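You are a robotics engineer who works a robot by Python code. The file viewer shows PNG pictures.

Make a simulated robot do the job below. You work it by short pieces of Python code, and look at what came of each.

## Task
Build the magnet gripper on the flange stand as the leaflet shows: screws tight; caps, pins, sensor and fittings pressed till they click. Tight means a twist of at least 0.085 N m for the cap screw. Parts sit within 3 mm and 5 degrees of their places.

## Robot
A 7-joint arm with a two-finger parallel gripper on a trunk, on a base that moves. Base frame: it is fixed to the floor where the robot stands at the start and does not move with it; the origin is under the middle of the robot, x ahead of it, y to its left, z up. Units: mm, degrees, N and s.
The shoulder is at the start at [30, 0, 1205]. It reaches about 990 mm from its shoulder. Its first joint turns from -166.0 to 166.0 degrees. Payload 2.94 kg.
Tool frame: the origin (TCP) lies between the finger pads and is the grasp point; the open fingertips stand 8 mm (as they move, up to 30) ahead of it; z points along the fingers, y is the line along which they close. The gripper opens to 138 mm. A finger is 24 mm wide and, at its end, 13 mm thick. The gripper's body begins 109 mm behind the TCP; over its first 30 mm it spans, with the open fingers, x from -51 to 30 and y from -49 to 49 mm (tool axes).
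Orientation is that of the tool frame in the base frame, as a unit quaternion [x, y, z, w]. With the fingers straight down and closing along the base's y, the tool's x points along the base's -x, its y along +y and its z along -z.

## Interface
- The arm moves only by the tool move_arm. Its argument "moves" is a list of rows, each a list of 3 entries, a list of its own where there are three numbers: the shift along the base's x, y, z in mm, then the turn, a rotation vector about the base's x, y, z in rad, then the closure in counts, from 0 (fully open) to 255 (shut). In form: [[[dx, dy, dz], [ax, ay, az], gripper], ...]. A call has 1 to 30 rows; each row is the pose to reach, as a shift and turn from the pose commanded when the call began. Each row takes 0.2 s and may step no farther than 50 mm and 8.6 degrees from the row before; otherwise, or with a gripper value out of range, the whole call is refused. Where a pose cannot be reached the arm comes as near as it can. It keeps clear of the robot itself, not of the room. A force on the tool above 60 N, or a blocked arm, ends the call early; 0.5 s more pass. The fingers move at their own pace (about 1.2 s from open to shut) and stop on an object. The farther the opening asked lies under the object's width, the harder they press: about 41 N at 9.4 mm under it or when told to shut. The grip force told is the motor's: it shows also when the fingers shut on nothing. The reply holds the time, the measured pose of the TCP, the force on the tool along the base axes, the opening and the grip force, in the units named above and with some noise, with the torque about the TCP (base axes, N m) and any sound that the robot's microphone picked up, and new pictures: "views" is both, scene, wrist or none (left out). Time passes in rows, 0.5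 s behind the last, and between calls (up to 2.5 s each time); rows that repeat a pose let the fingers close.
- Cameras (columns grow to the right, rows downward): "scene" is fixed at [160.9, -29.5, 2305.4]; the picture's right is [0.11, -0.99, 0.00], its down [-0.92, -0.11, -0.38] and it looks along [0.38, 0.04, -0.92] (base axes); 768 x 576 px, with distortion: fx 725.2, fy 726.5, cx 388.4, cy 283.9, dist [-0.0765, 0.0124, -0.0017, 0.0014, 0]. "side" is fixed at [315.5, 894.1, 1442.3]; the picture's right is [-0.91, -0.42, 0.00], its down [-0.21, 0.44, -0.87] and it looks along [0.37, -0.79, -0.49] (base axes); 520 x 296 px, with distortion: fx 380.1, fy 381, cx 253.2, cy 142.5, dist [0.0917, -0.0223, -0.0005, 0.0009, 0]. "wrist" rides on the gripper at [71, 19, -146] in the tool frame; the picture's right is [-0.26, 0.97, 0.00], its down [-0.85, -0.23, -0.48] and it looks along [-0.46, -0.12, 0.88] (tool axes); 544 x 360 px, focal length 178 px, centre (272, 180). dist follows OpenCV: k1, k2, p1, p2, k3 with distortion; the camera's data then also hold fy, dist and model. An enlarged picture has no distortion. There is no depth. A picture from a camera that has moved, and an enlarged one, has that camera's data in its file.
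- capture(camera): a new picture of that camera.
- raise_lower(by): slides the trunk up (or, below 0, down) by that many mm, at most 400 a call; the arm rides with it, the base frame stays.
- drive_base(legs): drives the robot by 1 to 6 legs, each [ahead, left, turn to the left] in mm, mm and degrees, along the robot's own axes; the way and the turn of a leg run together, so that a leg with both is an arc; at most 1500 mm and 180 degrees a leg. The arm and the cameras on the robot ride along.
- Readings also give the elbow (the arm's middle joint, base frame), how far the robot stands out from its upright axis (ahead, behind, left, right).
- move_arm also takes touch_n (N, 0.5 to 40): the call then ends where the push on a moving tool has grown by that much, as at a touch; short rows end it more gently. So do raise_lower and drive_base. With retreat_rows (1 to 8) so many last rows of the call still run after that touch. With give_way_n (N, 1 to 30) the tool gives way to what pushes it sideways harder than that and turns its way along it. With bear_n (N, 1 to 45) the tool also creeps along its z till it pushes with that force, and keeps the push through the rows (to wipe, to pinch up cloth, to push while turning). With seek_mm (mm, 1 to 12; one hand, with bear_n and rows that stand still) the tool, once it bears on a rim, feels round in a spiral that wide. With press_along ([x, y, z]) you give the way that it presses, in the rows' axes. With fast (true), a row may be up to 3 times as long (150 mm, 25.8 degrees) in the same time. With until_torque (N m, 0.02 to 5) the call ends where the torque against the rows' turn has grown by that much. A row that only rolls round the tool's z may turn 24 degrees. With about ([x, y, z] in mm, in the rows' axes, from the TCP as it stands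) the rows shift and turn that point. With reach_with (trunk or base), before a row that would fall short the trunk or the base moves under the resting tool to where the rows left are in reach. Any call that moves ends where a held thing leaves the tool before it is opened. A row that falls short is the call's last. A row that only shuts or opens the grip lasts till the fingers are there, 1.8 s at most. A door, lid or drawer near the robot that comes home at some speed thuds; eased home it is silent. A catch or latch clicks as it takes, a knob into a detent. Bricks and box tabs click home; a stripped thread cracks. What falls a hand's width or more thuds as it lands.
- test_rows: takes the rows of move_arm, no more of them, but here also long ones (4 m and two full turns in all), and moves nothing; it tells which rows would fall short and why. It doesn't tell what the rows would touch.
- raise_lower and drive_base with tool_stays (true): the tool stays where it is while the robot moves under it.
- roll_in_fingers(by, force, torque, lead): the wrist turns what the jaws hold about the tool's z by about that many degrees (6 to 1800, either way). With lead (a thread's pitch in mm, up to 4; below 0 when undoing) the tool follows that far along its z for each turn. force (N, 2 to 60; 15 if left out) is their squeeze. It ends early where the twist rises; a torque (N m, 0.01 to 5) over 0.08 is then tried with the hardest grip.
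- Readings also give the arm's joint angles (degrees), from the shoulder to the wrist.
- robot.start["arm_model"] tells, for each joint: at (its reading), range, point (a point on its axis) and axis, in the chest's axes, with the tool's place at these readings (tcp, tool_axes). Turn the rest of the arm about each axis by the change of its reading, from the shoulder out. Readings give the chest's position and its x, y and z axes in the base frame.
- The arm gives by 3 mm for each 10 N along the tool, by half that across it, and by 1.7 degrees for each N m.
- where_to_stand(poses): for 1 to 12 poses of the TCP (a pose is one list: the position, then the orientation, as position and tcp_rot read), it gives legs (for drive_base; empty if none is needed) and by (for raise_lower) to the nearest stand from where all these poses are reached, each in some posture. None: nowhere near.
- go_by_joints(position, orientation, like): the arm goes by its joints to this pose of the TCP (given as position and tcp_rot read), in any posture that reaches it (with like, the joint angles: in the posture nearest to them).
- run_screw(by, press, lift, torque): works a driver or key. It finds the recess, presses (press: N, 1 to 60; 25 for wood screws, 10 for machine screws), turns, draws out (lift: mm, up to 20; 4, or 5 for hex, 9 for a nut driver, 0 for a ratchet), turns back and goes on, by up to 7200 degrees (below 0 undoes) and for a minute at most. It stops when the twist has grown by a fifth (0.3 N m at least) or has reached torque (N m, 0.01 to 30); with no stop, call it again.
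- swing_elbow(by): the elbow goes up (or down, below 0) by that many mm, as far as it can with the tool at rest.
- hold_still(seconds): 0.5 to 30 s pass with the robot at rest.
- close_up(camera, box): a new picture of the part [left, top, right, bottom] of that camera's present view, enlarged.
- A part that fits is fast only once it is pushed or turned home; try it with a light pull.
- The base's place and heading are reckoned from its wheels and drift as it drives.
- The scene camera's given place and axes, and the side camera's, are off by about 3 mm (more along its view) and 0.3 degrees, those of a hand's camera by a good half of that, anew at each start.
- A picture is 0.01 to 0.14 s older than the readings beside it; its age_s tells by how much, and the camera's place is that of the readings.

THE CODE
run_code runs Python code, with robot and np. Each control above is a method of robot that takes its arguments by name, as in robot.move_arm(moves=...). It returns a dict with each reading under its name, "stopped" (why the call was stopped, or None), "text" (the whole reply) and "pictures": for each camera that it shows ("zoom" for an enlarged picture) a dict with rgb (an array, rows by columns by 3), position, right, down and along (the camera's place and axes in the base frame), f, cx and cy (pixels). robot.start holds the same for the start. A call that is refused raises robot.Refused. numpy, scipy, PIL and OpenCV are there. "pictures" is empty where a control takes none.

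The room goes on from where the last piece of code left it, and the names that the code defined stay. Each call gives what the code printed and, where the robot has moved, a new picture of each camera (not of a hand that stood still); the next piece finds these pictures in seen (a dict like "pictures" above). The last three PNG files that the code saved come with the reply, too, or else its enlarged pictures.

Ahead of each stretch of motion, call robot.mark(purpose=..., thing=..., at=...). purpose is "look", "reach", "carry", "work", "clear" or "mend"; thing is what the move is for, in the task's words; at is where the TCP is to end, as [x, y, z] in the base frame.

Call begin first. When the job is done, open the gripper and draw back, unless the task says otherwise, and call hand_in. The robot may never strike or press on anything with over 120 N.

Request:
begin()

```text
The code runs in /workdir/runs/start0.
t: 0.0
position: [321.4, 288.1, 1182.1]
tcp_rot: [0.0, 1.0, 0.0, 0.0]
force: [-0.6, 0.6, 0.6]
wrist_torque: [0.0, 0.03, -0.02]
width: 138.1
grip_force: 0.0
joint angles: [-42.6, 6.5, 2.4, 106.3, -0.3, 67.2, 45.0]
elbow: [87.5, 53.3, 1558.5]
trunk travel left (down, up): [-425.0, 29.0]
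robot x, y, heading: [-3.0, 0.0, 0.2]
stands out: [373.0, 283.0, 382.0, 283.0]
chest position: [0.2, 1.1, 1204.8]
chest axes: [[1.0, 0.0, 0.0], [0.0, 1.0, 0.0], [0.0, 0.0, 1.0]]
at 0 s; pictures: scene, wrist, side
```

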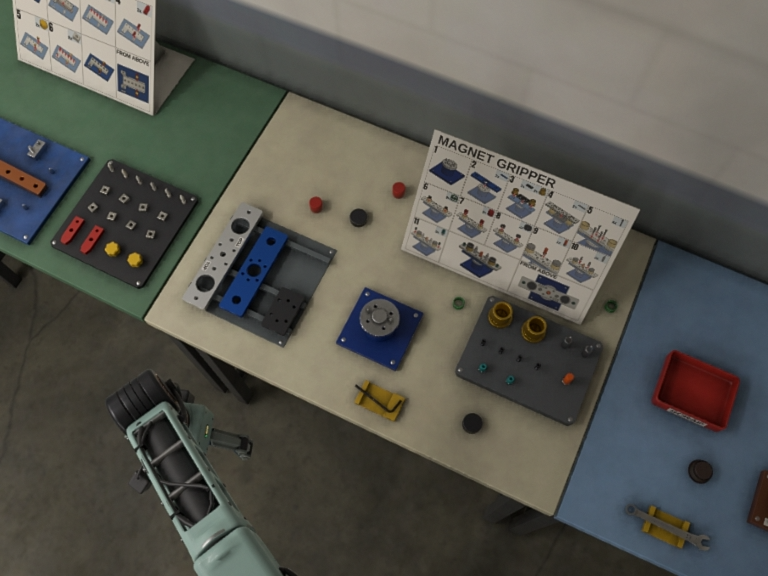

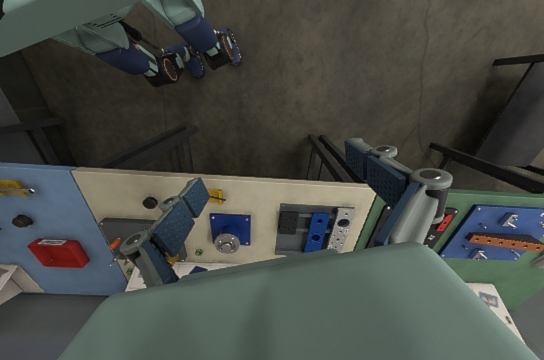

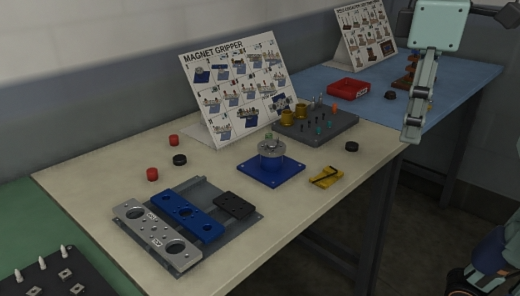

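```python
from PIL import Image
import cv2, json
def save(p,name):
    Image.fromarray(np.asarray(p['rgb']).astype('uint8')).save(name)
print({k:(v if k not in('pictures','text') else None) for k,v in robot.start.items()})
Z={}
def zoom(cam,box,name):
    r=robot.close_up(camera=cam,box=box)
    p=r['pictures']['zoom']; Z[name]=p; save(p,name+'.png')
    print(name,p['rgb'].shape,{k:v for k,v in p.items() if k!='rgb'})
    return p
zoom('scene',[395,120,645,330],'leaf')
zoom('scene',[410,135,530,225],'leaf1')
zoom('scene',[510,165,630,255],'leaf2')
```

```text
{'stopped': None, 'text': None, 't': 0.0, 'position': [321.4, 288.1, 1182.1], 'tcp_rot': [0.0, 1.0, 0.0, 0.0], 'force': [-0.6, 0.6, 0.6], 'wrist_torque': [0.0, 0.03, -0.02], 'width': 138.1, 'grip_force': 0.0, 'joint angles': [-42.6, 6.5, 2.4, 106.3, -0.3, 67.2, 45.0], 'elbow': [87.5, 53.3, 1558.5], 'trunk travel left (down, up)': [-425.0, 29.0], 'robot x, y, heading': [-3.0, 0.0, 0.2], 'stands out': [373.0, 283.0, 382.0, 283.0], 'chest position': [0.2, 1.1, 1204.8], 'chest axes': [[1.0, 0.0, 0.0], [0.0, 1.0, 0.0], [0.0, 0.0, 1.0]], 'pictures': None, 'arm_model': {'at': [-42.56, 6.48, 2.37, 106.29, -0.29, 67.23, 45.03], 'range': [[-164.0, 164.0], [-84.0, 118.0], [-147.0, 147.0], [2.0, 147.0], [-164.0, 164.0], [-115.0, 115.0], [-172.0, 172.0]], 'point': [[30.0, 0.0, -140.0], [30.0, 0.0, 0.0], [39.0, 8.3, 107.3], [84.0, 51.5, 353.8], [166.5, 133.8, 342.0], [321.6, 289.0, 249.9], [321.6, 289.0, 179.9]], 'axis': [[0.0, 0.0, -1.0], [-0.6763, 0.7366, 0.0], [0.0831, 0.0763, 0.9936], [-0.706, 0.7082, 0.0047], [0.6518, 0.6523, -0.387], [-0.7074, 0.7068, -0.0001], [0.0001, 0.0, -1.0]], 'slides': [False, False, False, False, False, False, False], 'tcp': [321.6, 289.0, -22.1], 'tool_axes': [[-1.0, 0.0001, -0.0001], [0.0001, 1.0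, 0.0], [0.0001, 0.0, -1.0]]}}
leaf (576, 768, 3) {'position': array([ 160.9,  -29.5, 2305.4]), 'right': array([ 0.1137, -0.9935,  0.    ]), 'down': array([-0.9188, -0.1052, -0.3805]), 'along': array([ 0.378 ,  0.0433, -0.9248]), 'f': 1970.9, 'cx': 22.5, 'cy': 449.3, 'age_s': 0.042}
leaf1 (576, 768, 3) {'position': array([ 160.9,  -29.5, 2305.4]), 'right': array([ 0.1137, -0.9935,  0.    ]), 'down': array([-0.9188, -0.1052, -0.3805]), 'along': array([ 0.378 ,  0.0433, -0.9248]), 'f': 4615.9, 'cx': -137.5, 'cy': 950.0, 'age_s': 0.042}
leaf2 (576, 768, 3) {'position': array([ 160.9,  -29.5, 2305.4]), 'right': array([ 0.1137, -0.9935,  0.    ]), 'down': array([-0.9188, -0.1052, -0.3805]), 'along': array([ 0.378 ,  0.0433, -0.9248]), 'f': 4569.8, 'cx': -767.5, 'cy': 755.5, 'age_s': 0.042}
at 0 s; pictures: leaf.png, leaf1.png, leaf2.png
```

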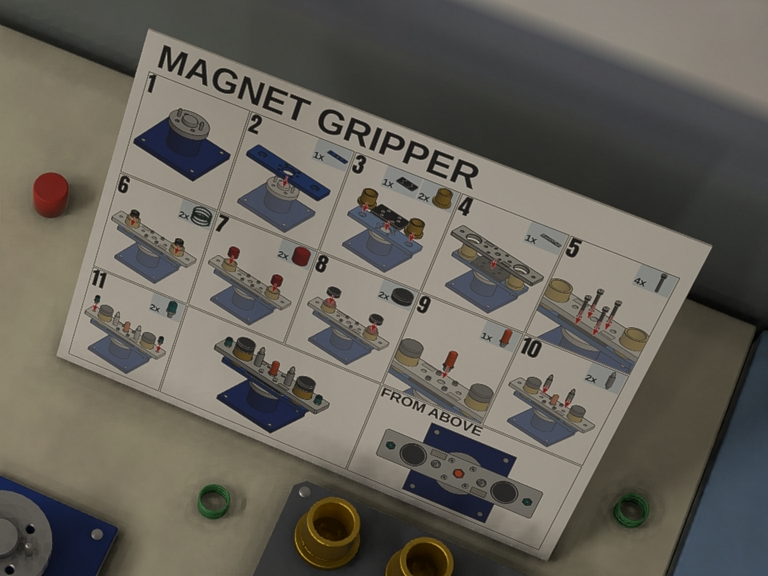

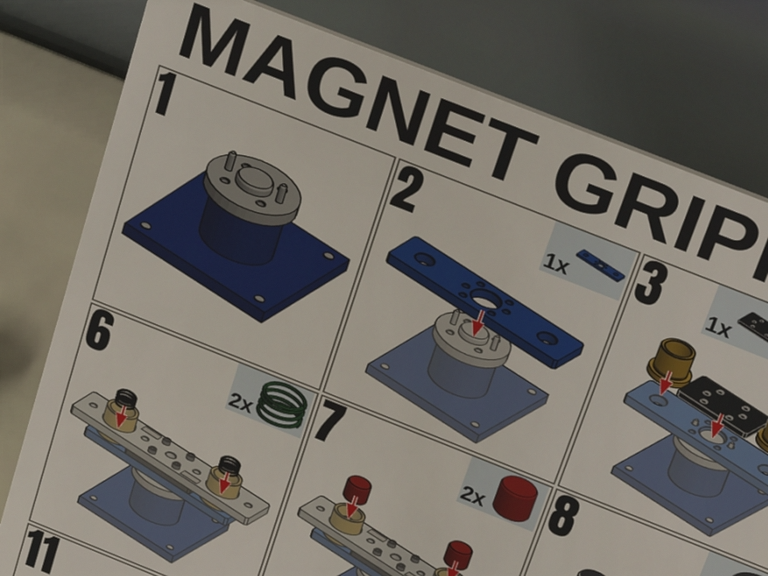

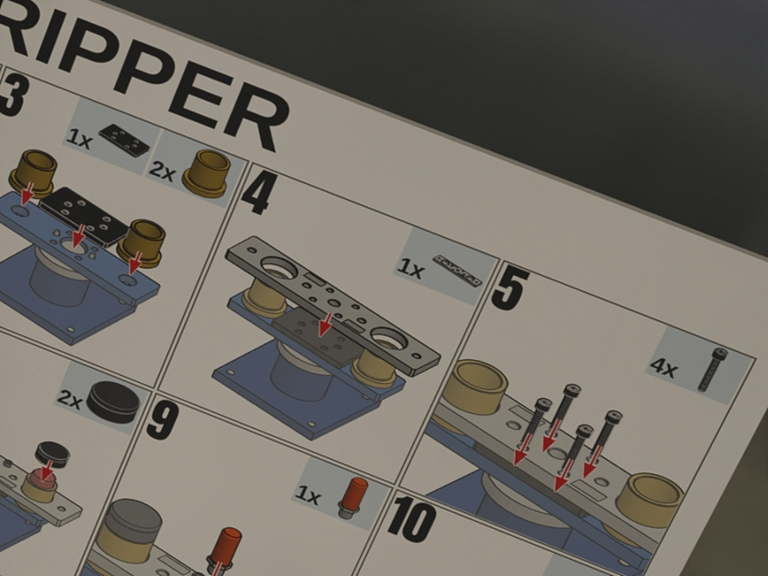

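```python
zoom('scene',[400,190,520,280],'leaf3')
zoom('scene',[490,215,610,305],'leaf4')
zoom('scene',[500,250,600,325],'leaf5')
```

```text
leaf3 (576, 768, 3) {'position': array([ 160.9,  -29.5, 2305.4]), 'right': array([ 0.1137, -0.9935,  0.    ]), 'down': array([-0.9188, -0.1052, -0.3805]), 'along': array([ 0.378 ,  0.0433, -0.9248]), 'f': 4627.9, 'cx': -73.9, 'cy': 600.0, 'age_s': 0.042}
leaf4 (576, 768, 3) {'position': array([ 160.9,  -29.5, 2305.4]), 'right': array([ 0.1137, -0.9935,  0.    ]), 'down': array([-0.9188, -0.1052, -0.3805]), 'along': array([ 0.378 ,  0.0433, -0.9248]), 'f': 4592.2, 'cx': -644.3, 'cy': 439.3, 'age_s': 0.042}
leaf5 (576, 768, 3) {'position': array([ 160.9,  -29.5, 2305.4]), 'right': array([ 0.1137, -0.9935,  0.    ]), 'down': array([-0.9188, -0.1052, -0.3805]), 'along': array([ 0.378 ,  0.0433, -0.9248]), 'f': 5512.2, 'cx': -849.5, 'cy': 259.4, 'age_s': 0.042}
at 0 s; pictures: leaf3.png, leaf4.png, leaf5.png
```

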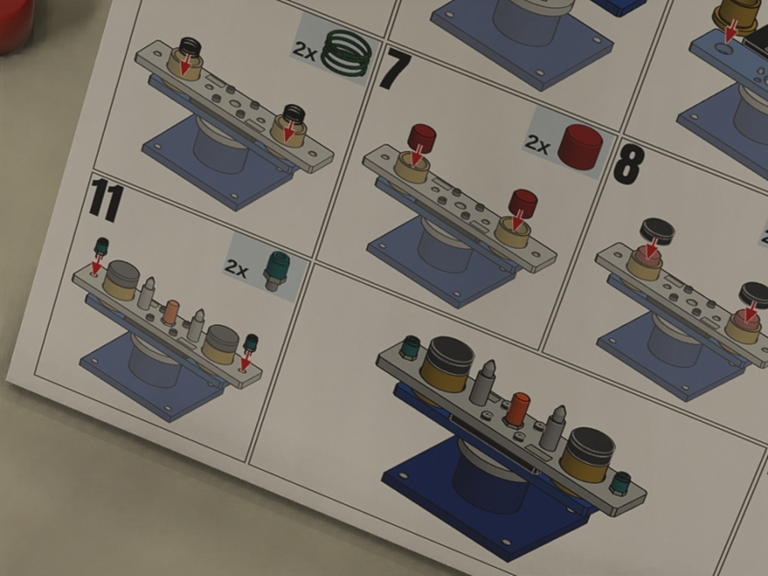

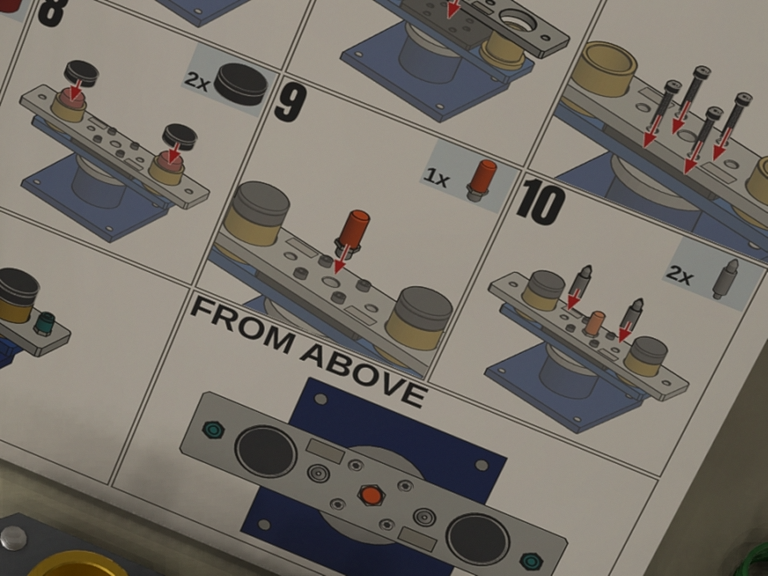

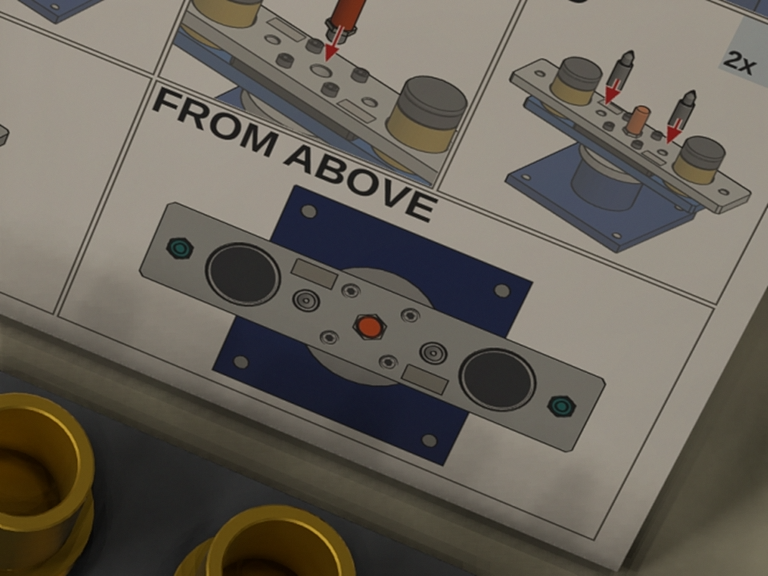

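```python
zoom('scene',[175,195,345,355],'plates')
zoom('scene',[320,280,450,430],'stand')
zoom('scene',[445,285,625,440],'tray')
```

```text
plates (576, 768, 3) {'position': array([ 160.9,  -29.5, 2305.4]), 'right': array([ 0.1137, -0.9935,  0.    ]), 'down': array([-0.9188, -0.1052, -0.3805]), 'along': array([ 0.378 ,  0.0433, -0.9248]), 'f': 2593.1, 'cx': 846.6, 'cy': 319.5, 'age_s': 0.042}
stand (576, 768, 3) {'position': array([ 160.9,  -29.5, 2305.4]), 'right': array([ 0.1137, -0.9935,  0.    ]), 'down': array([-0.9188, -0.1052, -0.3805]), 'along': array([ 0.378 ,  0.0433, -0.9248]), 'f': 2774.8, 'cx': 397.3, 'cy': 14.9, 'age_s': 0.042}
tray (576, 768, 3) {'position': array([ 160.9,  -29.5, 2305.4]), 'right': array([ 0.1137, -0.9935,  0.    ]), 'down': array([-0.9188, -0.1052, -0.3805]), 'along': array([ 0.378 ,  0.0433, -0.9248]), 'f': 2664.9, 'cx': -159.6, 'cy': -4.2, 'age_s': 0.042}
at 0 s; pictures: plates.png, stand.png, tray.png
```

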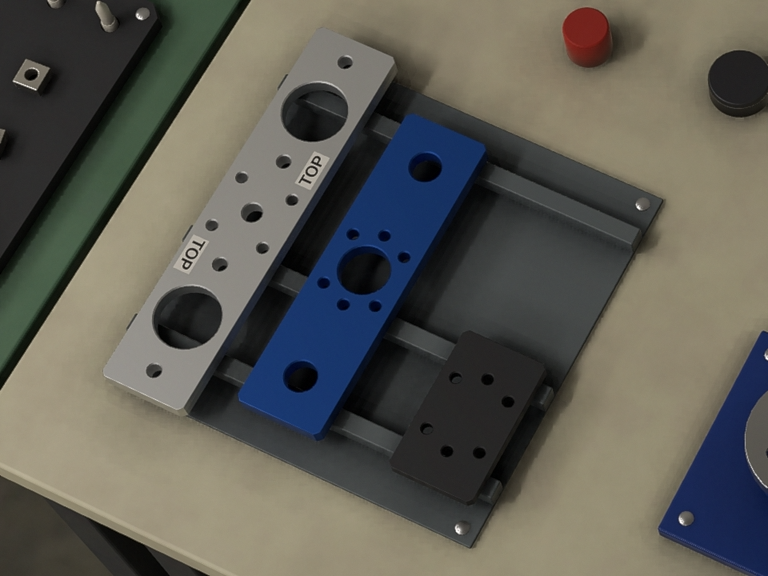

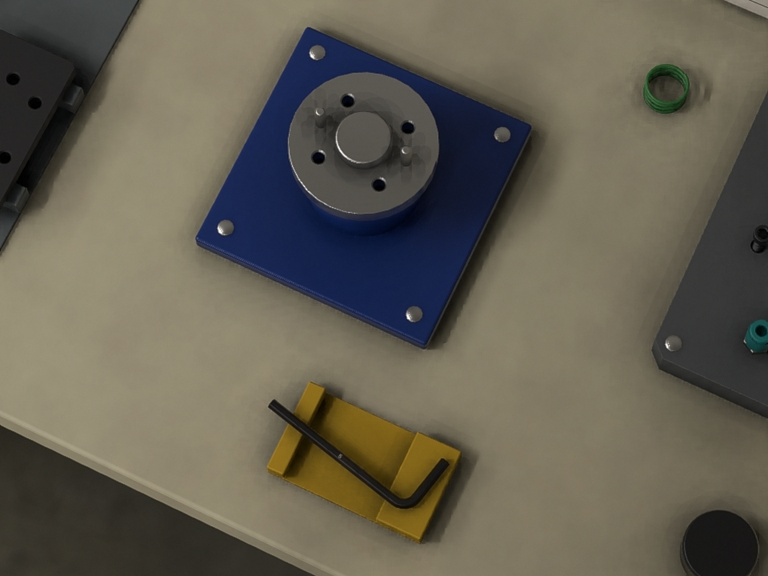

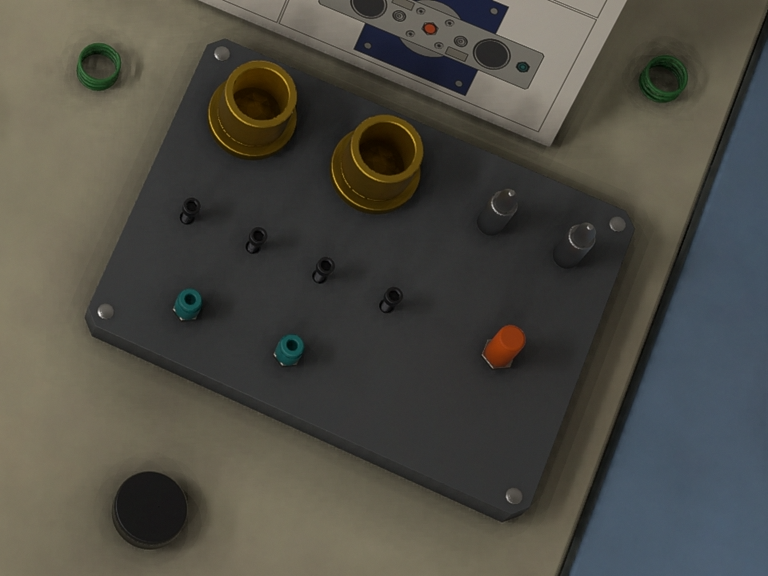

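```python
zoom('side',[100,165,280,290],'s_plates')
zoom('side',[230,120,370,200],'s_stand')
zoom('side',[260,80,370,160],'s_tray')
```

```text
s_plates (295, 520, 3) {'position': array([ 315.5,  894.1, 1442.3]), 'right': array([-0.9063, -0.4227,  0.    ]), 'down': array([-0.2067,  0.4432, -0.8723]), 'along': array([ 0.3687, -0.7906, -0.489 ]), 'f': 912.2, 'cx': 409.2, 'cy': -53.4, 'age_s': 0.04}
s_stand (295, 520, 3) {'position': array([ 315.5,  894.1, 1442.3]), 'right': array([-0.9063, -0.4227,  0.    ]), 'down': array([-0.2067,  0.4432, -0.8723]), 'along': array([ 0.3687, -0.7906, -0.489 ]), 'f': 1409.0, 'cx': 88.5, 'cy': 83.1, 'age_s': 0.04}
s_tray (295, 520, 3) {'position': array([ 315.5,  894.1, 1442.3]), 'right': array([-0.9063, -0.4227,  0.    ]), 'down': array([-0.2067,  0.4432, -0.8723]), 'along': array([ 0.3687, -0.7906, -0.489 ]), 'f': 1409.0, 'cx': 32.9, 'cy': 230.5, 'age_s': 0.04}
at 0 s; pictures: s_plates.png, s_stand.png, s_tray.png
```

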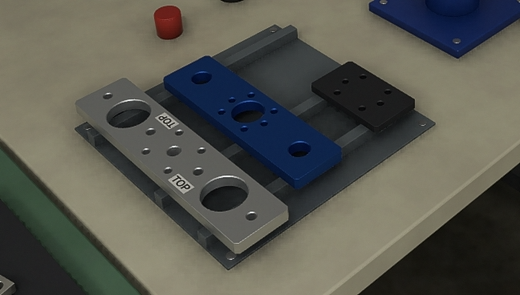

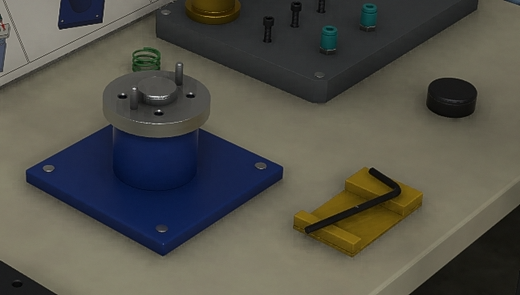

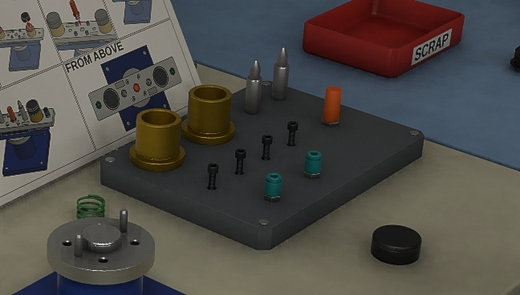

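```python
zoom('scene',[335,280,435,375],'stand2')
zoom('side',[232,135,312,195],'s_stand2')
zoom('side',[295,155,365,200],'s_key')
```

```text
stand2 (576, 768, 3) {'position': array([ 160.9,  -29.5, 2305.4]), 'right': array([ 0.1137, -0.9935,  0.    ]), 'down': array([-0.9188, -0.1052, -0.3805]), 'along': array([ 0.378 ,  0.0433, -0.9248]), 'f': 4393.0, 'cx': 404.8, 'cy': 23.6, 'age_s': 0.042}
s_stand2 (295, 520, 3) {'position': array([ 315.5,  894.1, 1442.3]), 'right': array([-0.9063, -0.4227,  0.    ]), 'down': array([-0.2067,  0.4432, -0.8723]), 'along': array([ 0.3687, -0.7906, -0.489 ]), 'f': 1879.9, 'cx': 167.3, 'cy': 36.7, 'age_s': 0.04}
s_key (295, 520, 3) {'position': array([ 315.5,  894.1, 1442.3]), 'right': array([-0.9063, -0.4227,  0.    ]), 'down': array([-0.2067,  0.4432, -0.8723]), 'along': array([ 0.3687, -0.7906, -0.489 ]), 'f': 2505.4, 'cx': -242.8, 'cy': -82.0, 'age_s': 0.04}
at 0 s; pictures: stand2.png, s_stand2.png, s_key.png
```

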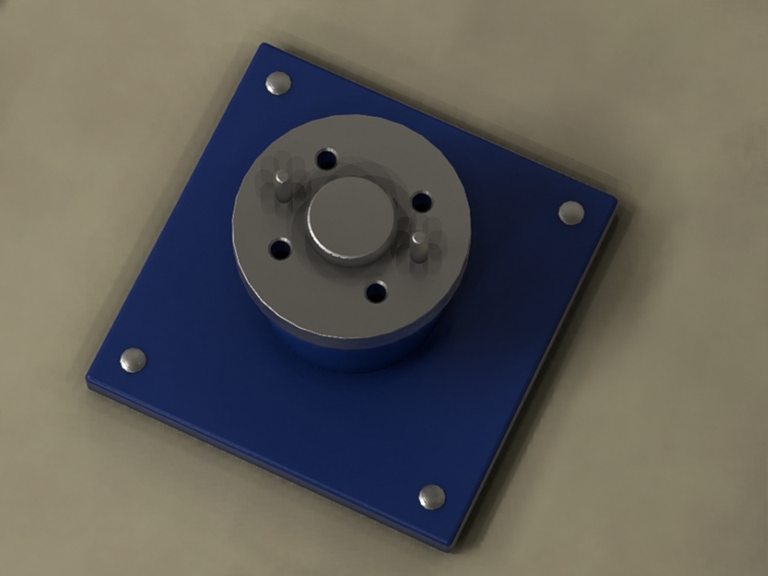

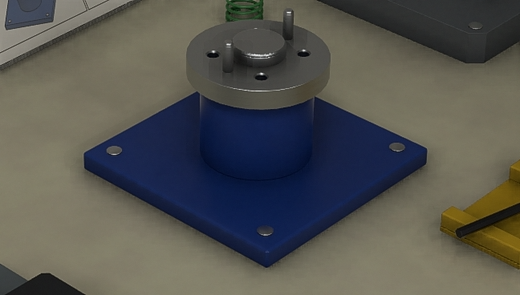

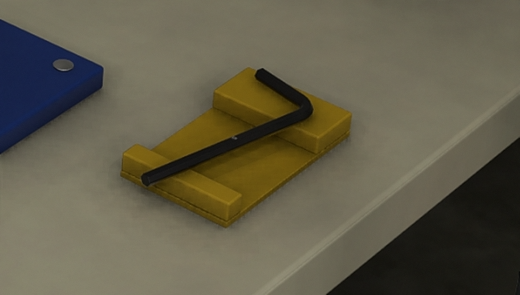

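```python
zoom('scene',[425,145,505,205],'l1')
zoom('scene',[495,170,575,230],'l2')
zoom('scene',[545,195,635,262],'l3')
```

```text
l1 (576, 768, 3) {'position': array([ 160.9,  -29.5, 2305.4]), 'right': array([ 0.1137, -0.9935,  0.    ]), 'down': array([-0.9188, -0.1052, -0.3805]), 'along': array([ 0.378 ,  0.0433, -0.9248]), 'f': 6927.1, 'cx': -349.3, 'cy': 1328.2, 'age_s': 0.042}
l2 (576, 768, 3) {'position': array([ 160.9,  -29.5, 2305.4]), 'right': array([ 0.1137, -0.9935,  0.    ]), 'down': array([-0.9188, -0.1052, -0.3805]), 'along': array([ 0.378 ,  0.0433, -0.9248]), 'f': 6893.1, 'cx': -1014.7, 'cy': 1086.6, 'age_s': 0.042}
l3 (576, 768, 3) {'position': array([ 160.9,  -29.5, 2305.4]), 'right': array([ 0.1137, -0.9935,  0.    ]), 'down': array([-0.9188, -0.1052, -0.3805]), 'along': array([ 0.378 ,  0.0433, -0.9248]), 'f': 6080.3, 'cx': -1316.5, 'cy': 753.9, 'age_s': 0.042}
at 0 s; pictures: l1.png, l2.png, l3.png
```

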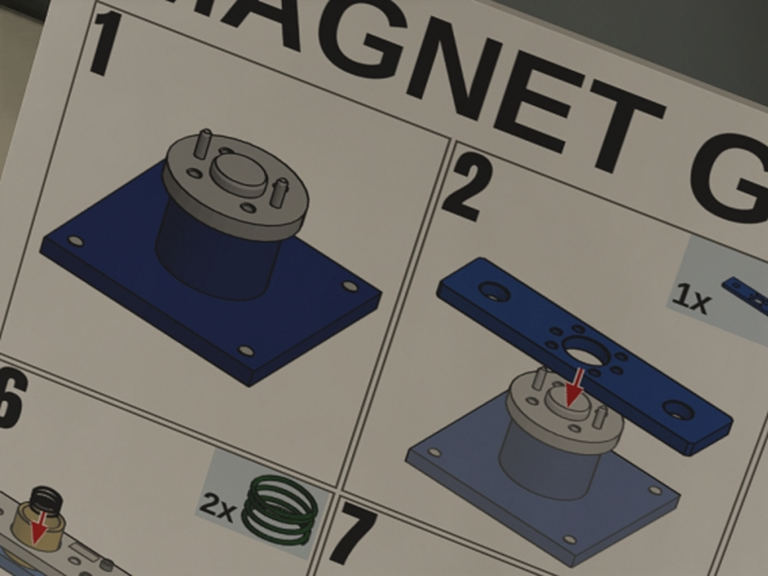

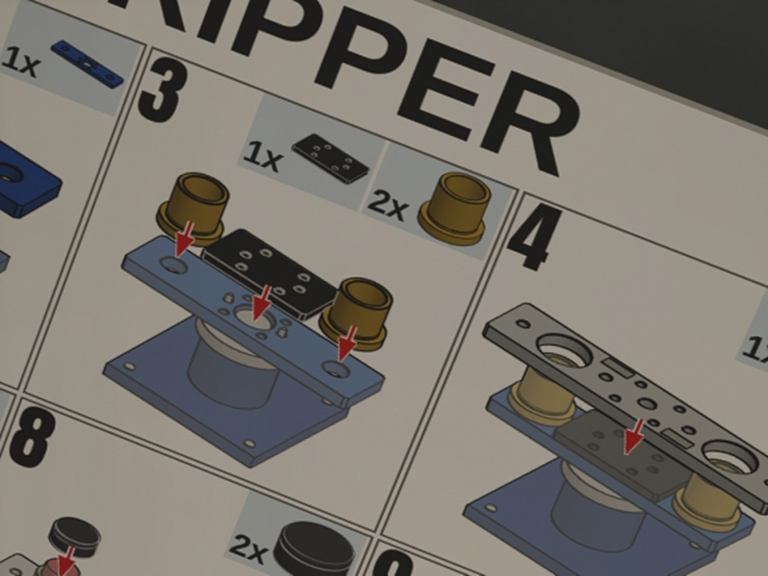

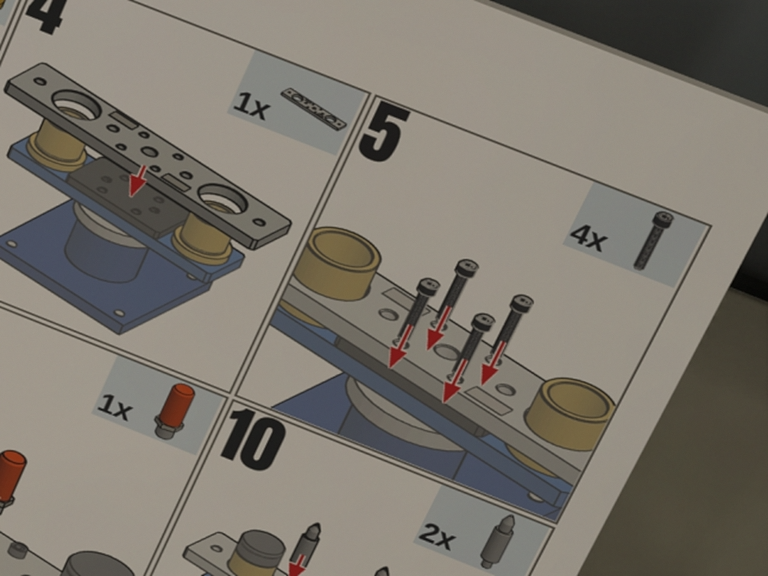

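```python
np.set_printoptions(precision=1,suppress=True,linewidth=150)
def ray(p,u,v):
    if isinstance(p,str): p=Z[p]
    d=p['along']+p['right']*(u-p['cx'])/p['f']+p['down']*(v-p['cy'])/p['f']
    return np.array(p['position'],float),d/np.linalg.norm(d)
def tri(*obs):
    A=np.zeros((3,3));b=np.zeros(3);R=[]
    for o in obs:
        c,d=ray(*o);M=np.eye(3)-np.outer(d,d);A+=M;b+=M@c;R.append((c,d,M))
    X=np.linalg.solve(A,b)
    return X,[round(float(np.linalg.norm(M@(X-c))),1) for c,d,M in R]
def onz(p,u,v,z):
    c,d=ray(p,u,v);return c+d*(z-c[2])/d[2]
def proj(p,X):
    if isinstance(p,str): p=Z[p]
    d=np.asarray(X,float)-p['position'];w=d@p['along']
    return np.array([p['cx']+p['f']*(d@p['right'])/w,p['cy']+p['f']*(d@p['down'])/w])
pairs={
'rivA':(('stand2',278,83),('s_stand2',114,150)),
'rivC':(('stand2',432,496),('s_stand2',397,147)),
'rivD':(('stand2',132,360),('s_stand2',265,231)),
'h1':(('stand2',326,159),('s_stand2',212,54)),
'h2':(('stand2',280,248),('s_stand2',262,76)),
'h3':(('stand2',376,292),('s_stand2',304,53)),
'pinL':(('stand2',282,177),('s_stand2',229,43)),
'pinR':(('stand2',419,238),('s_stand2',289,11)),
'boss':(('stand2',351,217),('s_stand2',259,41)),
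'top_h1':(('plates',345,62),('s_plates',108,96)),
'top_h2':(('plates',154,371),('s_plates',251,216)),
'top_c':(('plates',252,212),('s_plates',173,151)),
'blue_h1':(('plates',425,167),('s_plates',202,77)),
'blue_h2':(('plates',300,376),('s_plates',300,149)),
'blue_c':(('plates',364,270),('s_plates',248,111)),
'blk1':(('plates',487,379),('s_plates',345,81)),
'blk2':(('plates',446,452),('s_plates',381,103)),
'rack_riv':(('plates',461,527),('s_plates',423,125)),
'cup1':(('tray',261,91),('s_tray',158,117)),
'cup2':(('tray',387,146),('s_tray',210,93)),
'scr1':(('tray',192,205),('s_tray',213,166)),
'scr2':(('tray',259,234),('s_tray',241,151)),
'scr3':(('tray',326,264),('s_tray',267,137)),
'scr4':(('tray',394,294),('s_tray',293,124)),
'fit1':(('tray',189,299),('s_tray',274,177)),
'fit2':(('tray',292,345),('s_tray',314,154)),
'sens':(('tray',512,337),('s_tray',333,89)),
'pin1':(('tray',511,193),('s_tray',255,60)),
'pin2':(('tray',589,227),('s_tray',283,48)),
'trivA':(('tray',222,53),('s_tray',110,159)),
'trivD':(('tray',105,311),('s_tray',263,222)),
'trivC':(('tray',514,496),('s_tray',414,132)),
'cap2':(('tray',150,507),('s_tray',396,237)),
'keyL':(('stand',272,403),('s_key',146,180)),
'keyS':(('stand',445,462),('s_key',260,73)),
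'red1':(('plates',586,28),('s_plates',168,12)),
}
P={}
for k,v in pairs.items():
    P[k],e=tri(*v);print(k,P[k],e)
```

```text
rivA [727.1  80.8 856.2] [1.5, 1.5]
rivC [581.4   9.3 856.6] [0.6, 0.6]
rivD [618.5 117.9 855.9] [0.9, 0.9]
h1 [677.   56.5 919.3] [1.5, 1.5]
h2 [642.8  67.7 919.9] [0.8, 0.8]
h3 [631.2  34.1 919.7] [0.9, 0.9]
pinL [662.1  69.  936.6] [1.0, 1.0]
pinR [645.8  21.4 936.8] [1.0, 1.0]
boss [654.   45.1 927.5] [1.1, 1.1]
top_h1 [887.5 369.8 869.3] [2.4, 2.4]
top_h2 [670.5 443.6 868.5] [1.9, 1.9]
top_c [779.6 406.8 868.8] [2.2, 2.2]
blue_h1 [820.4 306.7 870.9] [2.0, 2.0]
blue_h2 [676.  356.1 869.9] [1.1, 1.1]
blue_c [748.5 331.3 870.1] [1.9, 1.9]
blk1 [688.3 246.3 866.8] [1.6, 1.6]
blk2 [639.7 262.3 867. ] [1.2, 1.2]
rack_riv [600.8 249.9 844.1] [0.0, 0.0]
cup1 [ 702.  -203.8  909.9] [1.0, 1.0]
cup2 [ 677.2 -274.9  909.8] [0.7, 0.7]
scr1 [ 638.  -171.9  888.6] [0.8, 0.8]
scr2 [ 624.9 -209.9  889.2] [0.6, 0.6]
scr3 [ 612.  -247.5  889.3] [0.8, 0.8]
scr4 [ 598.8 -285.5  889. ] [0.4, 0.4]
fit1 [ 583.6 -173.8  888.8] [0.7, 0.7]
fit2 [ 564.  -231.2  889.3] [0.8, 0.8]
sens [ 578.1 -347.1  903.6] [1.0, 1.0]
pin1 [ 654.1 -340.8  922.1] [1.5, 1.5]
pin2 [ 639.1 -383.3  921.7] [1.1, 1.1]
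trivA [ 739.5 -185.3  867.9] [1.4, 1.4]
trivD [ 578.  -129.9  867.6] [1.1, 1.1]
trivC [ 499.3 -357.5  869.8] [0.8, 0.8]
cap2 [ 472.8 -163.1  861.4] [0.8, 0.8]
keyL [522.8  79.2 858.4] [0.4, 0.4]
keyS [501.6 -15.9 859.5] [0.7, 0.7]
red1 [927.9 223.6 870.3] [2.4, 2.4]
at 0 s; pictures: none, as the robot has not moved
```

```python
zoom('scene',[295,160,423,256],'loose')
zoom('side',[130,125,217,190],'s_loose')
zoom('scene',[560,265,660,340],'spr2')
```

```text
loose (576, 768, 3) {'position': array([ 160.9,  -29.5, 2305.4]), 'right': array([ 0.1, -1. ,  0. ]), 'down': array([-0.9, -0.1, -0.4]), 'along': array([ 0.4,  0. , -0.9]), 'f': 4339.6, 'cx': 560.8, 'cy': 742.1, 'age_s': 0.042}
s_loose (295, 520, 3) {'position': array([ 315.5,  894.1, 1442.3]), 'right': array([-0.9, -0.4,  0. ]), 'down': array([-0.2,  0.4, -0.9]), 'along': array([ 0.4, -0.8, -0.5]), 'f': 1733.3, 'cx': 620.7, 'cy': 79.6, 'age_s': 0.04}
spr2 (576, 768, 3) {'position': array([ 160.9,  -29.5, 2305.4]), 'right': array([ 0.1, -1. ,  0. ]), 'down': array([-0.9, -0.1, -0.4]), 'along': array([ 0.4,  0. , -0.9]), 'f': 5452.5, 'cx': -1294.4, 'cy': 145.3, 'age_s': 0.042}
at 0 s; pictures: loose.png, s_loose.png, spr2.png
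```

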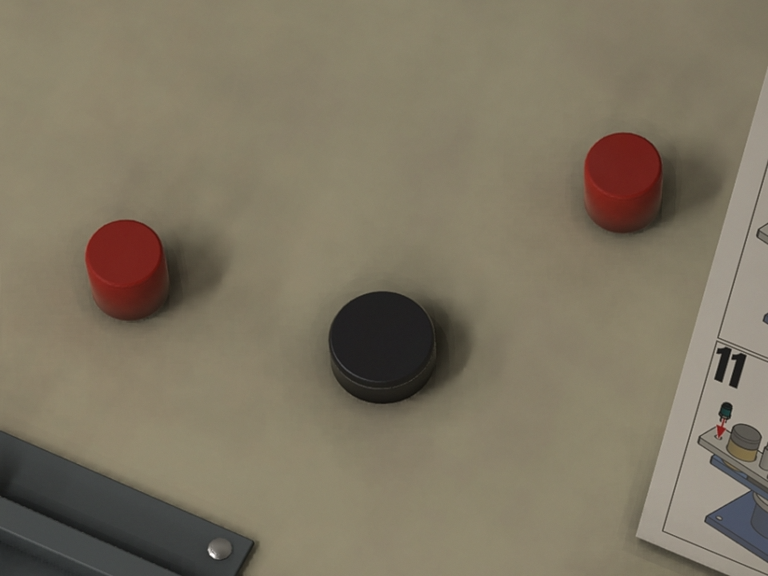

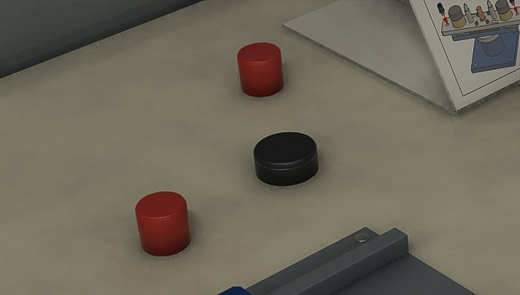

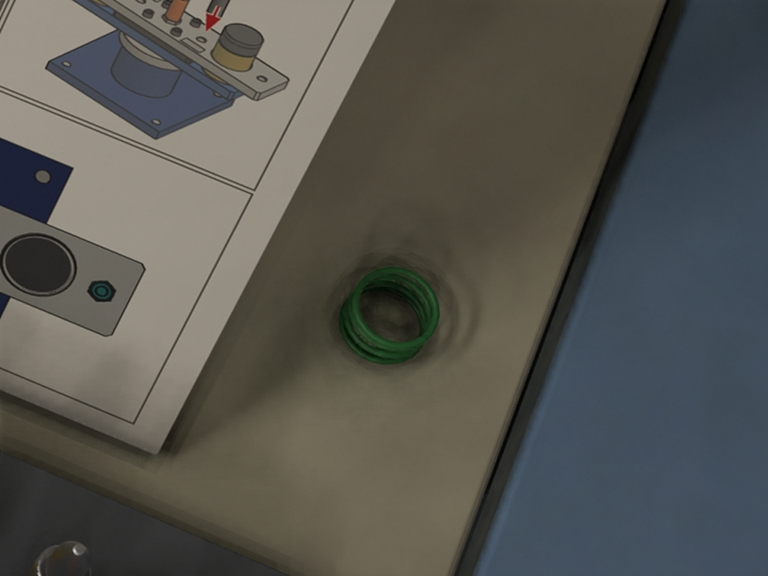

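```python
zoom('side',[272,88,359,138],'s_tray2')
zoom('side',[370,0,520,160],'s_hand')
zoom('wrist',[100,120,460,300],'w0')
```

```text
s_tray2 (295, 520, 3) {'position': array([ 315.5,  894.1, 1442.3]), 'right': array([-0.9, -0.4,  0. ]), 'down': array([-0.2,  0.4, -0.9]), 'along': array([ 0.4, -0.8, -0.5]), 'f': 2255.3, 'cx': -107.1, 'cy': 321.8, 'age_s': 0.04}
s_hand (295, 520, 3) {'position': array([ 315.5,  894.1, 1442.3]), 'right': array([-0.9, -0.4,  0. ]), 'down': array([-0.2,  0.4, -0.9]), 'along': array([ 0.4, -0.8, -0.5]), 'f': 716.8, 'cx': 13.9, 'cy': 262.5, 'age_s': 0.04}
w0 (360, 544, 3) {'position': array([ 250.6,  308.2, 1327.9]), 'right': array([ 0.3,  1. , -0. ]), 'down': array([ 0.8, -0.2,  0.5]), 'along': array([ 0.5, -0.1, -0.9]), 'f': 268.5, 'cx': 259.9, 'cy': 134.7, 'age_s': 0.046}
at 0 s; pictures: s_tray2.png, s_hand.png, w0.png
```

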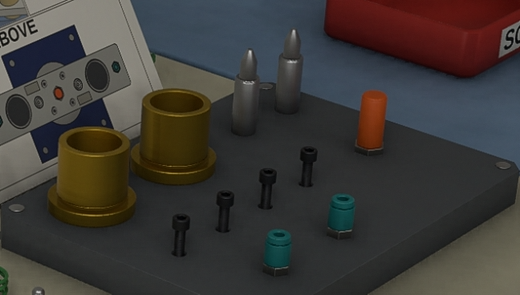

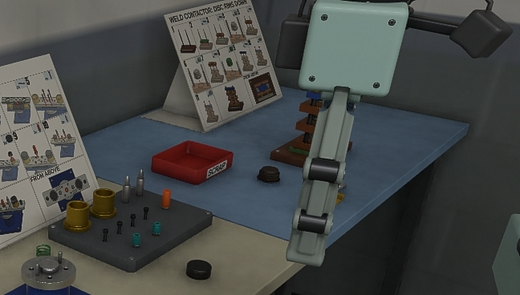

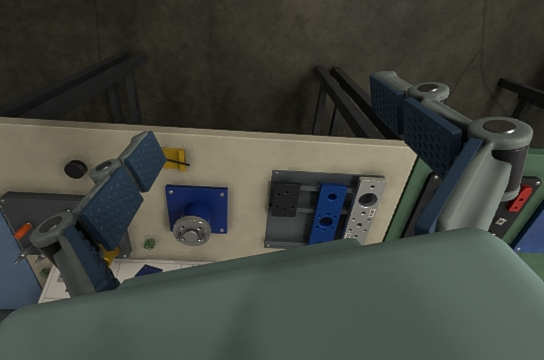

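```python
from scipy.spatial.transform import Rotation as Rot
for k,v in {'red1':(('loose',124,252),('s_loose',161,205)),'red2':(('loose',624,165),('s_loose',259,54)),'cap1':(('loose',382,337),('s_loose',285,148)),
            'rackriv2':(('loose',220,549),('s_loose',362,237)),'spr1':(('stand',667,85),('s_stand',146,54))}.items():
    P[k],e=tri(*v);print(k,P[k],e)
P['spr2']=onz('spr2',395,309,P['spr1'][2]);print(P['spr2'])
for uv in [(145,320),(555,517),(288,92),(656,239)]:
    pass
e1=onz('stand',0,412,843);e2=onz('stand',330,576,843);print('edge',e1,e2)
dv=P['top_h1']-P['top_h2'];print('top ang',np.degrees(np.arctan2(dv[1],dv[0])),np.linalg.norm(dv))
dv=P['blue_h1']-P['blue_h2'];print('blue ang',np.degrees(np.arctan2(dv[1],dv[0])),np.linalg.norm(dv))
dv=P['rivA']-P['rivD'];print('stand ang',np.degrees(np.arctan2(dv[1],dv[0])),np.linalg.norm(dv))
th=np.radians(-18.8);U=np.array([np.cos(th),np.sin(th),0]);V=np.array([-np.sin(th),np.cos(th),0])
C0=P['boss'].copy()
def uvz(X): d=X-C0;return np.array([d@U,d@V,X[2]])
for k in P: print(k,uvz(P[k]))
print('edge',uvz(e1),uvz(e2))
print('leaf corners',uvz(onz('leaf',58,356,843)),uvz(onz('leaf',547,560,843)))
X,e=tri(('leaf',149,30),('s_plates',0,0))
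def Rdown(yaw):  # yaw 0 = start orientation
    return Rot.from_euler('z',yaw,degrees=True)*Rot.from_quat([0,1,0,0])
poses=[]
for k,dz in [('top_c',25),('blue_c',25),('red1',15),('red2',15),('cap1',20),('spr2',20),('cap2',20),('pin2',10),('boss',40),('boss',130)]:
    poses.append(list(P[k]+[0,0,dz])+list(Rdown(-19).as_quat()))
try:
    r=robot.where_to_stand(poses=[[float(x) for x in p] for p in poses]);print(r['text'])
except Exception as ex: print(ex)
```

```text
red1 [929.  224.  869.6] [2.1, 2.1]
red2 [987.7  41.6 869.2] [2.1, 2.1]
cap1 [910.1 124.3 858.8] [2.3, 2.3]
rackriv2 [822.  173.7 846.2] [2.0, 2.0]
spr1 [ 728.9 -115.7  859.7] [1.9, 1.9]
[ 756.4 -442.9  859.7]
edge [504.7 225.1 843. ] [437.5  37.8 843. ]
top ang -18.79227432414528 229.20436760276996
blue ang -18.87474741944949 152.6832809269742
stand ang -18.89427021210425 114.73749467366875
rivA [ 57.7  57.4 856.2]
rivC [-57.2 -57.2 856.6]
rivD [-57.   57.6 855.9]
h1 [ 18.2  18.2 919.3]
h2 [-17.8  17.8 919.9]
h3 [-18.  -17.8 919.7]
pinL [ -0.1  25.3 936.6]
pinR [ -0.1 -25.1 936.8]
boss [  0.    0.  927.5]
top_h1 [116.4 382.6 869.3]
top_h2 [-112.8  382.6  868.5]
top_c [  2.4 382.9 868.8]
blue_h1 [ 73.3 301.3 870.9]
blue_h2 [-79.4 301.5 869.9]
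blue_c [ -2.7 301.4 870.1]
blk1 [-32.3 201.5 866.8]
blk2 [-83.6 201.1 867. ]
rack_riv [-116.3  176.7  844.1]
cup1 [ 125.7 -220.1  909.9]
cup2 [ 125.1 -295.4  909.8]
scr1 [  54.8 -210.6  888.6]
scr2 [  54.6 -250.7  889.2]
scr3 [  54.6 -290.5  889.3]
scr4 [  54.4 -330.7  889. ]
fit1 [   3.9 -229.9  888.8]
fit2 [   3.8 -290.5  889.3]
sens [  54.5 -395.7  903.6]
pin1 [ 124.4 -365.2  922.1]
pin2 [ 124.  -410.3  921.7]
trivA [ 155.2 -190.5  867.9]
trivD [ -15.5 -190.1  867.6]
trivC [ -16.7 -430.9  869.8]
cap2 [-104.4 -255.4  861.4]
keyL [-135.1  -10.   858.4]
keyS [-124.6 -106.8  859.5]
red1 [202.7 258.  869.6]
red2 [317.1 104.2 869.2]
cap1 [217.  157.5 858.8]
rackriv2 [117.6 175.9 846.2]
spr1 [ 122.8 -128.1  859.7]
spr2 [ 254.2 -428.9  859.7]
edge [-199.3  122.3  843. ] [-202.6  -76.6  843. ]
leaf corners [188.1  37.  843. ] [ 192.2 -384.   843. ]
legs: [[450.0, 75.0, 0.0], [0.0, 0.0, -30.0]]
by: -300.0
at 0 s; pictures: scene, wrist, side
```

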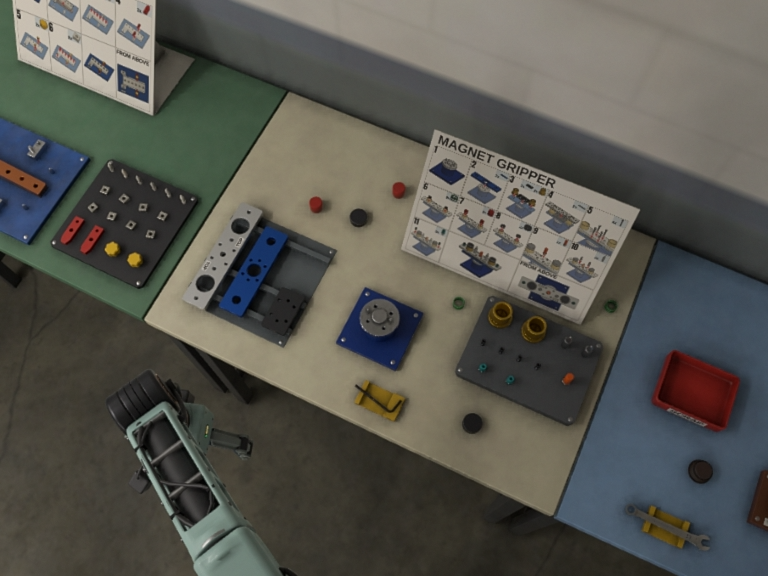

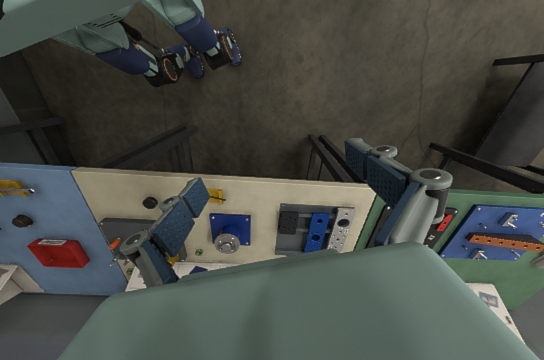

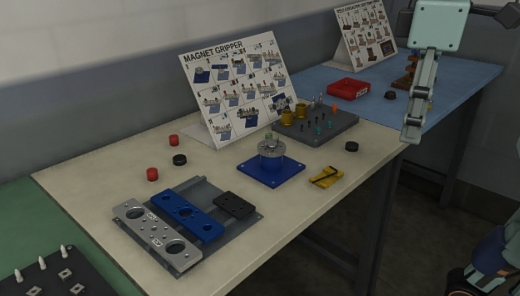

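```python
zoom('side',[300,130,520,296],'s_body')
zoom('wrist',[0,0,300,200],'w1')
zoom('scene',[100,320,600,576],'under')
```

```text
s_body (295, 520, 3) {'position': array([ 315.5,  894.1, 1442.3]), 'right': array([-0.9, -0.4,  0. ]), 'down': array([-0.2,  0.4, -0.9]), 'along': array([ 0.4, -0.8, -0.5]), 'f': 687.3, 'cx': 34.7, 'cy': 22.4, 'age_s': 0.04}
w1 (360, 544, 3) {'position': array([ 250.6,  308.2, 1327.9]), 'right': array([ 0.3,  1. , -0. ]), 'down': array([ 0.8, -0.2,  0.5]), 'along': array([ 0.5, -0.1, -0.9]), 'f': 319.9, 'cx': 489.6, 'cy': 324.0, 'age_s': 0.046}
under (576, 768, 3) {'position': array([ 160.9,  -29.5, 2305.4]), 'right': array([ 0.1, -1. ,  0. ]), 'down': array([-0.9, -0.1, -0.4]), 'along': array([ 0.4,  0. , -0.9]), 'f': 1087.3, 'cx': 444.8, 'cy': 116.9, 'age_s': 0.042}
at 0 s; pictures: s_body.png, w1.png, under.png
```

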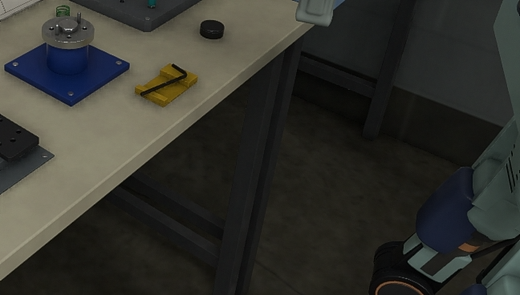

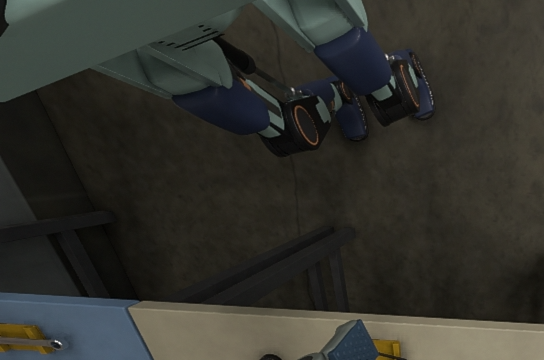

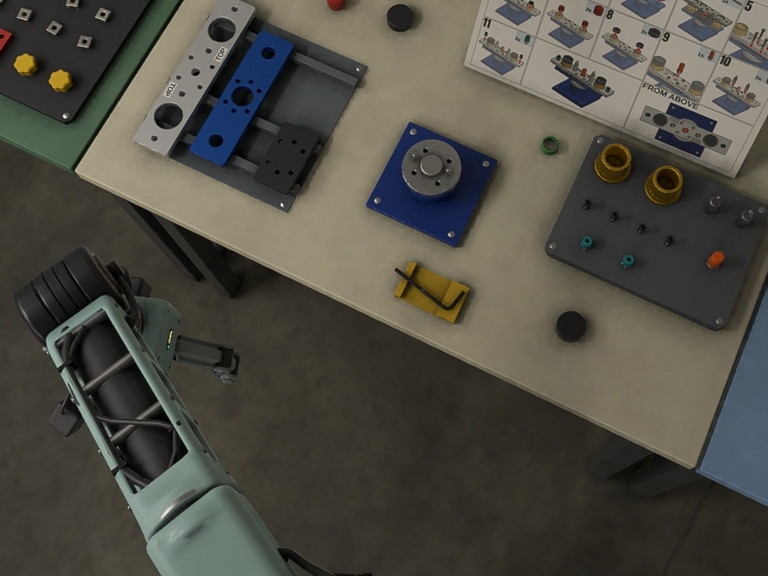

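```python
AM=robot.start['arm_model']
Jp=np.array(AM['point']);Ja=np.array(AM['axis']);Ja/=np.linalg.norm(Ja,axis=1)[:,None];J0=np.array(AM['at']);Jr=np.array(AM['range'])
T0=np.array(AM['tcp']);R0=np.array(AM['tool_axes']).T
def fk(q):
    R=np.eye(3);t=np.zeros(3);pts=[]
    for i in range(7):
        pts.append(R@Jp[i]+t)
        Ri=Rot.from_rotvec(Ja[i]*np.radians(q[i]-J0[i])).as_matrix()
        t=t+R@(Jp[i]-Ri@Jp[i]);R=R@Ri
    return R@T0+t,R@R0,np.array(pts)
cur_p=np.array(robot.start['position']);cur_R=Rot.from_quat(robot.start['tcp_rot'])
def rowsto(wps,p0,R0_,g=0):
    return [[[float(x) for x in (np.array(p)-p0)],[float(x) for x in (R*R0_.inv()).as_rotvec()],g] for p,R in wps]
for z in [850,780]:
  for x in [330,280,240,200,160,130]:
    Rt=Rot.from_euler('y',45,degrees=True)*Rdown(0)
    wps=[([400,0,1000],Rt),([400,0,z],Rt),([x,0,z],Rt)]
    r=robot.test_rows(moves=rowsto(wps,cur_p,cur_R,255));print(z,x,Rt.as_matrix()[:,2],r['text'][:400])
```

```text
850 330 [-0.7  0.  -0.7] every row is in reach
850 280 [-0.7  0.  -0.7] every row is in reach
850 240 [-0.7  0.  -0.7] every row is in reach
850 200 [-0.7  0.  -0.7] every row is in reach
850 160 [-0.7  0.  -0.7] every row is in reach
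850 130 [-0.7  0.  -0.7] every row is in reach
780 330 [-0.7  0.  -0.7] every row is in reach
780 280 [-0.7  0.  -0.7] every row is in reach
780 240 [-0.7  0.  -0.7] every row is in reach
780 200 [-0.7  0.  -0.7] every row is in reach
780 160 [-0.7  0.  -0.7] every row is in reach
780 130 [-0.7  0.  -0.7] every row is in reach
at 0 s; pictures: scene, wrist, side
```

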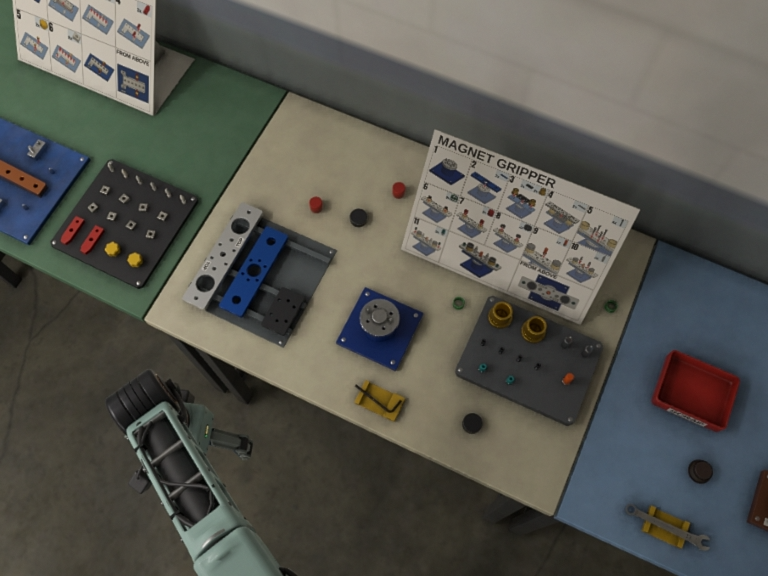

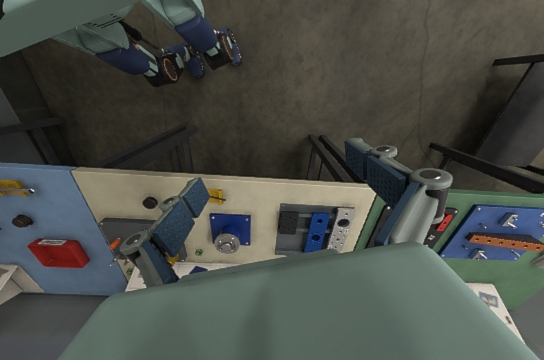

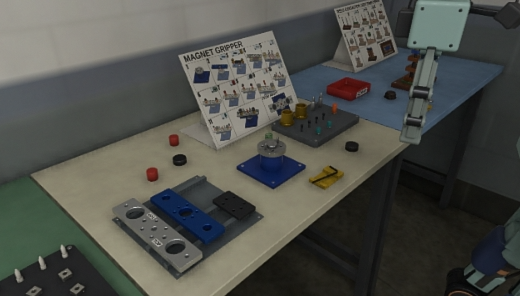

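```python
for y in [0,100,-100]:
 for z in [850,800]:
  for x in [140,110,80,50,20]:
    Rt=Rot.from_euler('y',45,degrees=True)*Rdown(0)
    wps=[([400,y,1000],Rt),([400,y,z],Rt),([x,y,z],Rt)]
    r=robot.test_rows(moves=rowsto(wps,cur_p,cur_R,255))
    if 'every' not in r['text']: print(y,z,x,r['text'][:200]);break
zoom('side',[165,20,320,160],'s_leaf')
```

```text
0 850 110 would fall short: row 3 (row 3: the arm would meet the robot's body; short by 6.0 mm and 0.0 degrees; the last pose is in reach with the trunk moved by -250.0 mm; with reach_with the robot looks for a
0 800 110 would fall short: row 3 (row 3: the arm would meet the robot's body; short by 4.0 mm and 0.0 degrees; the last pose is in reach with the trunk moved by -300.0 mm; with reach_with the robot looks for a
100 850 110 would fall short: row 3 (row 3: the arm would meet the robot's body; short by 4.0 mm and 0.0 degrees; the last pose is in reach with the trunk moved by -250.0 mm; with reach_with the robot looks for a
100 800 110 would fall short: row 3 (row 3: the arm would meet the robot's body; short by 6.0 mm and 0.0 degrees; the last pose is in reach with the trunk moved by -300.0 mm; with reach_with the robot looks for a
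-100 850 110 would fall short: row 3 (row 3: the arm would meet the robot's body; short by 6.0 mm and 0.0 degrees; the last pose is in reach with the trunk moved by -250.0 mm; with reach_with the robot looks for a
-100 800 110 would fall short: row 3 (row 3: the arm would meet the robot's body; short by 6.0 mm and 0.0 degrees; the last pose is in reach with the trunk moved by -300.0 mm; with reach_with the robot looks for a
s_leaf (295, 520, 3) {'position': array([ 315.5,  894.1, 1442.3]), 'right': array([-0.9, -0.4,  0. ]), 'down': array([-0.2,  0.4, -0.9]), 'along': array([ 0.4, -0.8, -0.5]), 'f': 810.2, 'cx': 282.5, 'cy': 258.0, 'age_s': 0.04}
at 0 s; pictures: scene, wrist, side, s_leaf.png
```

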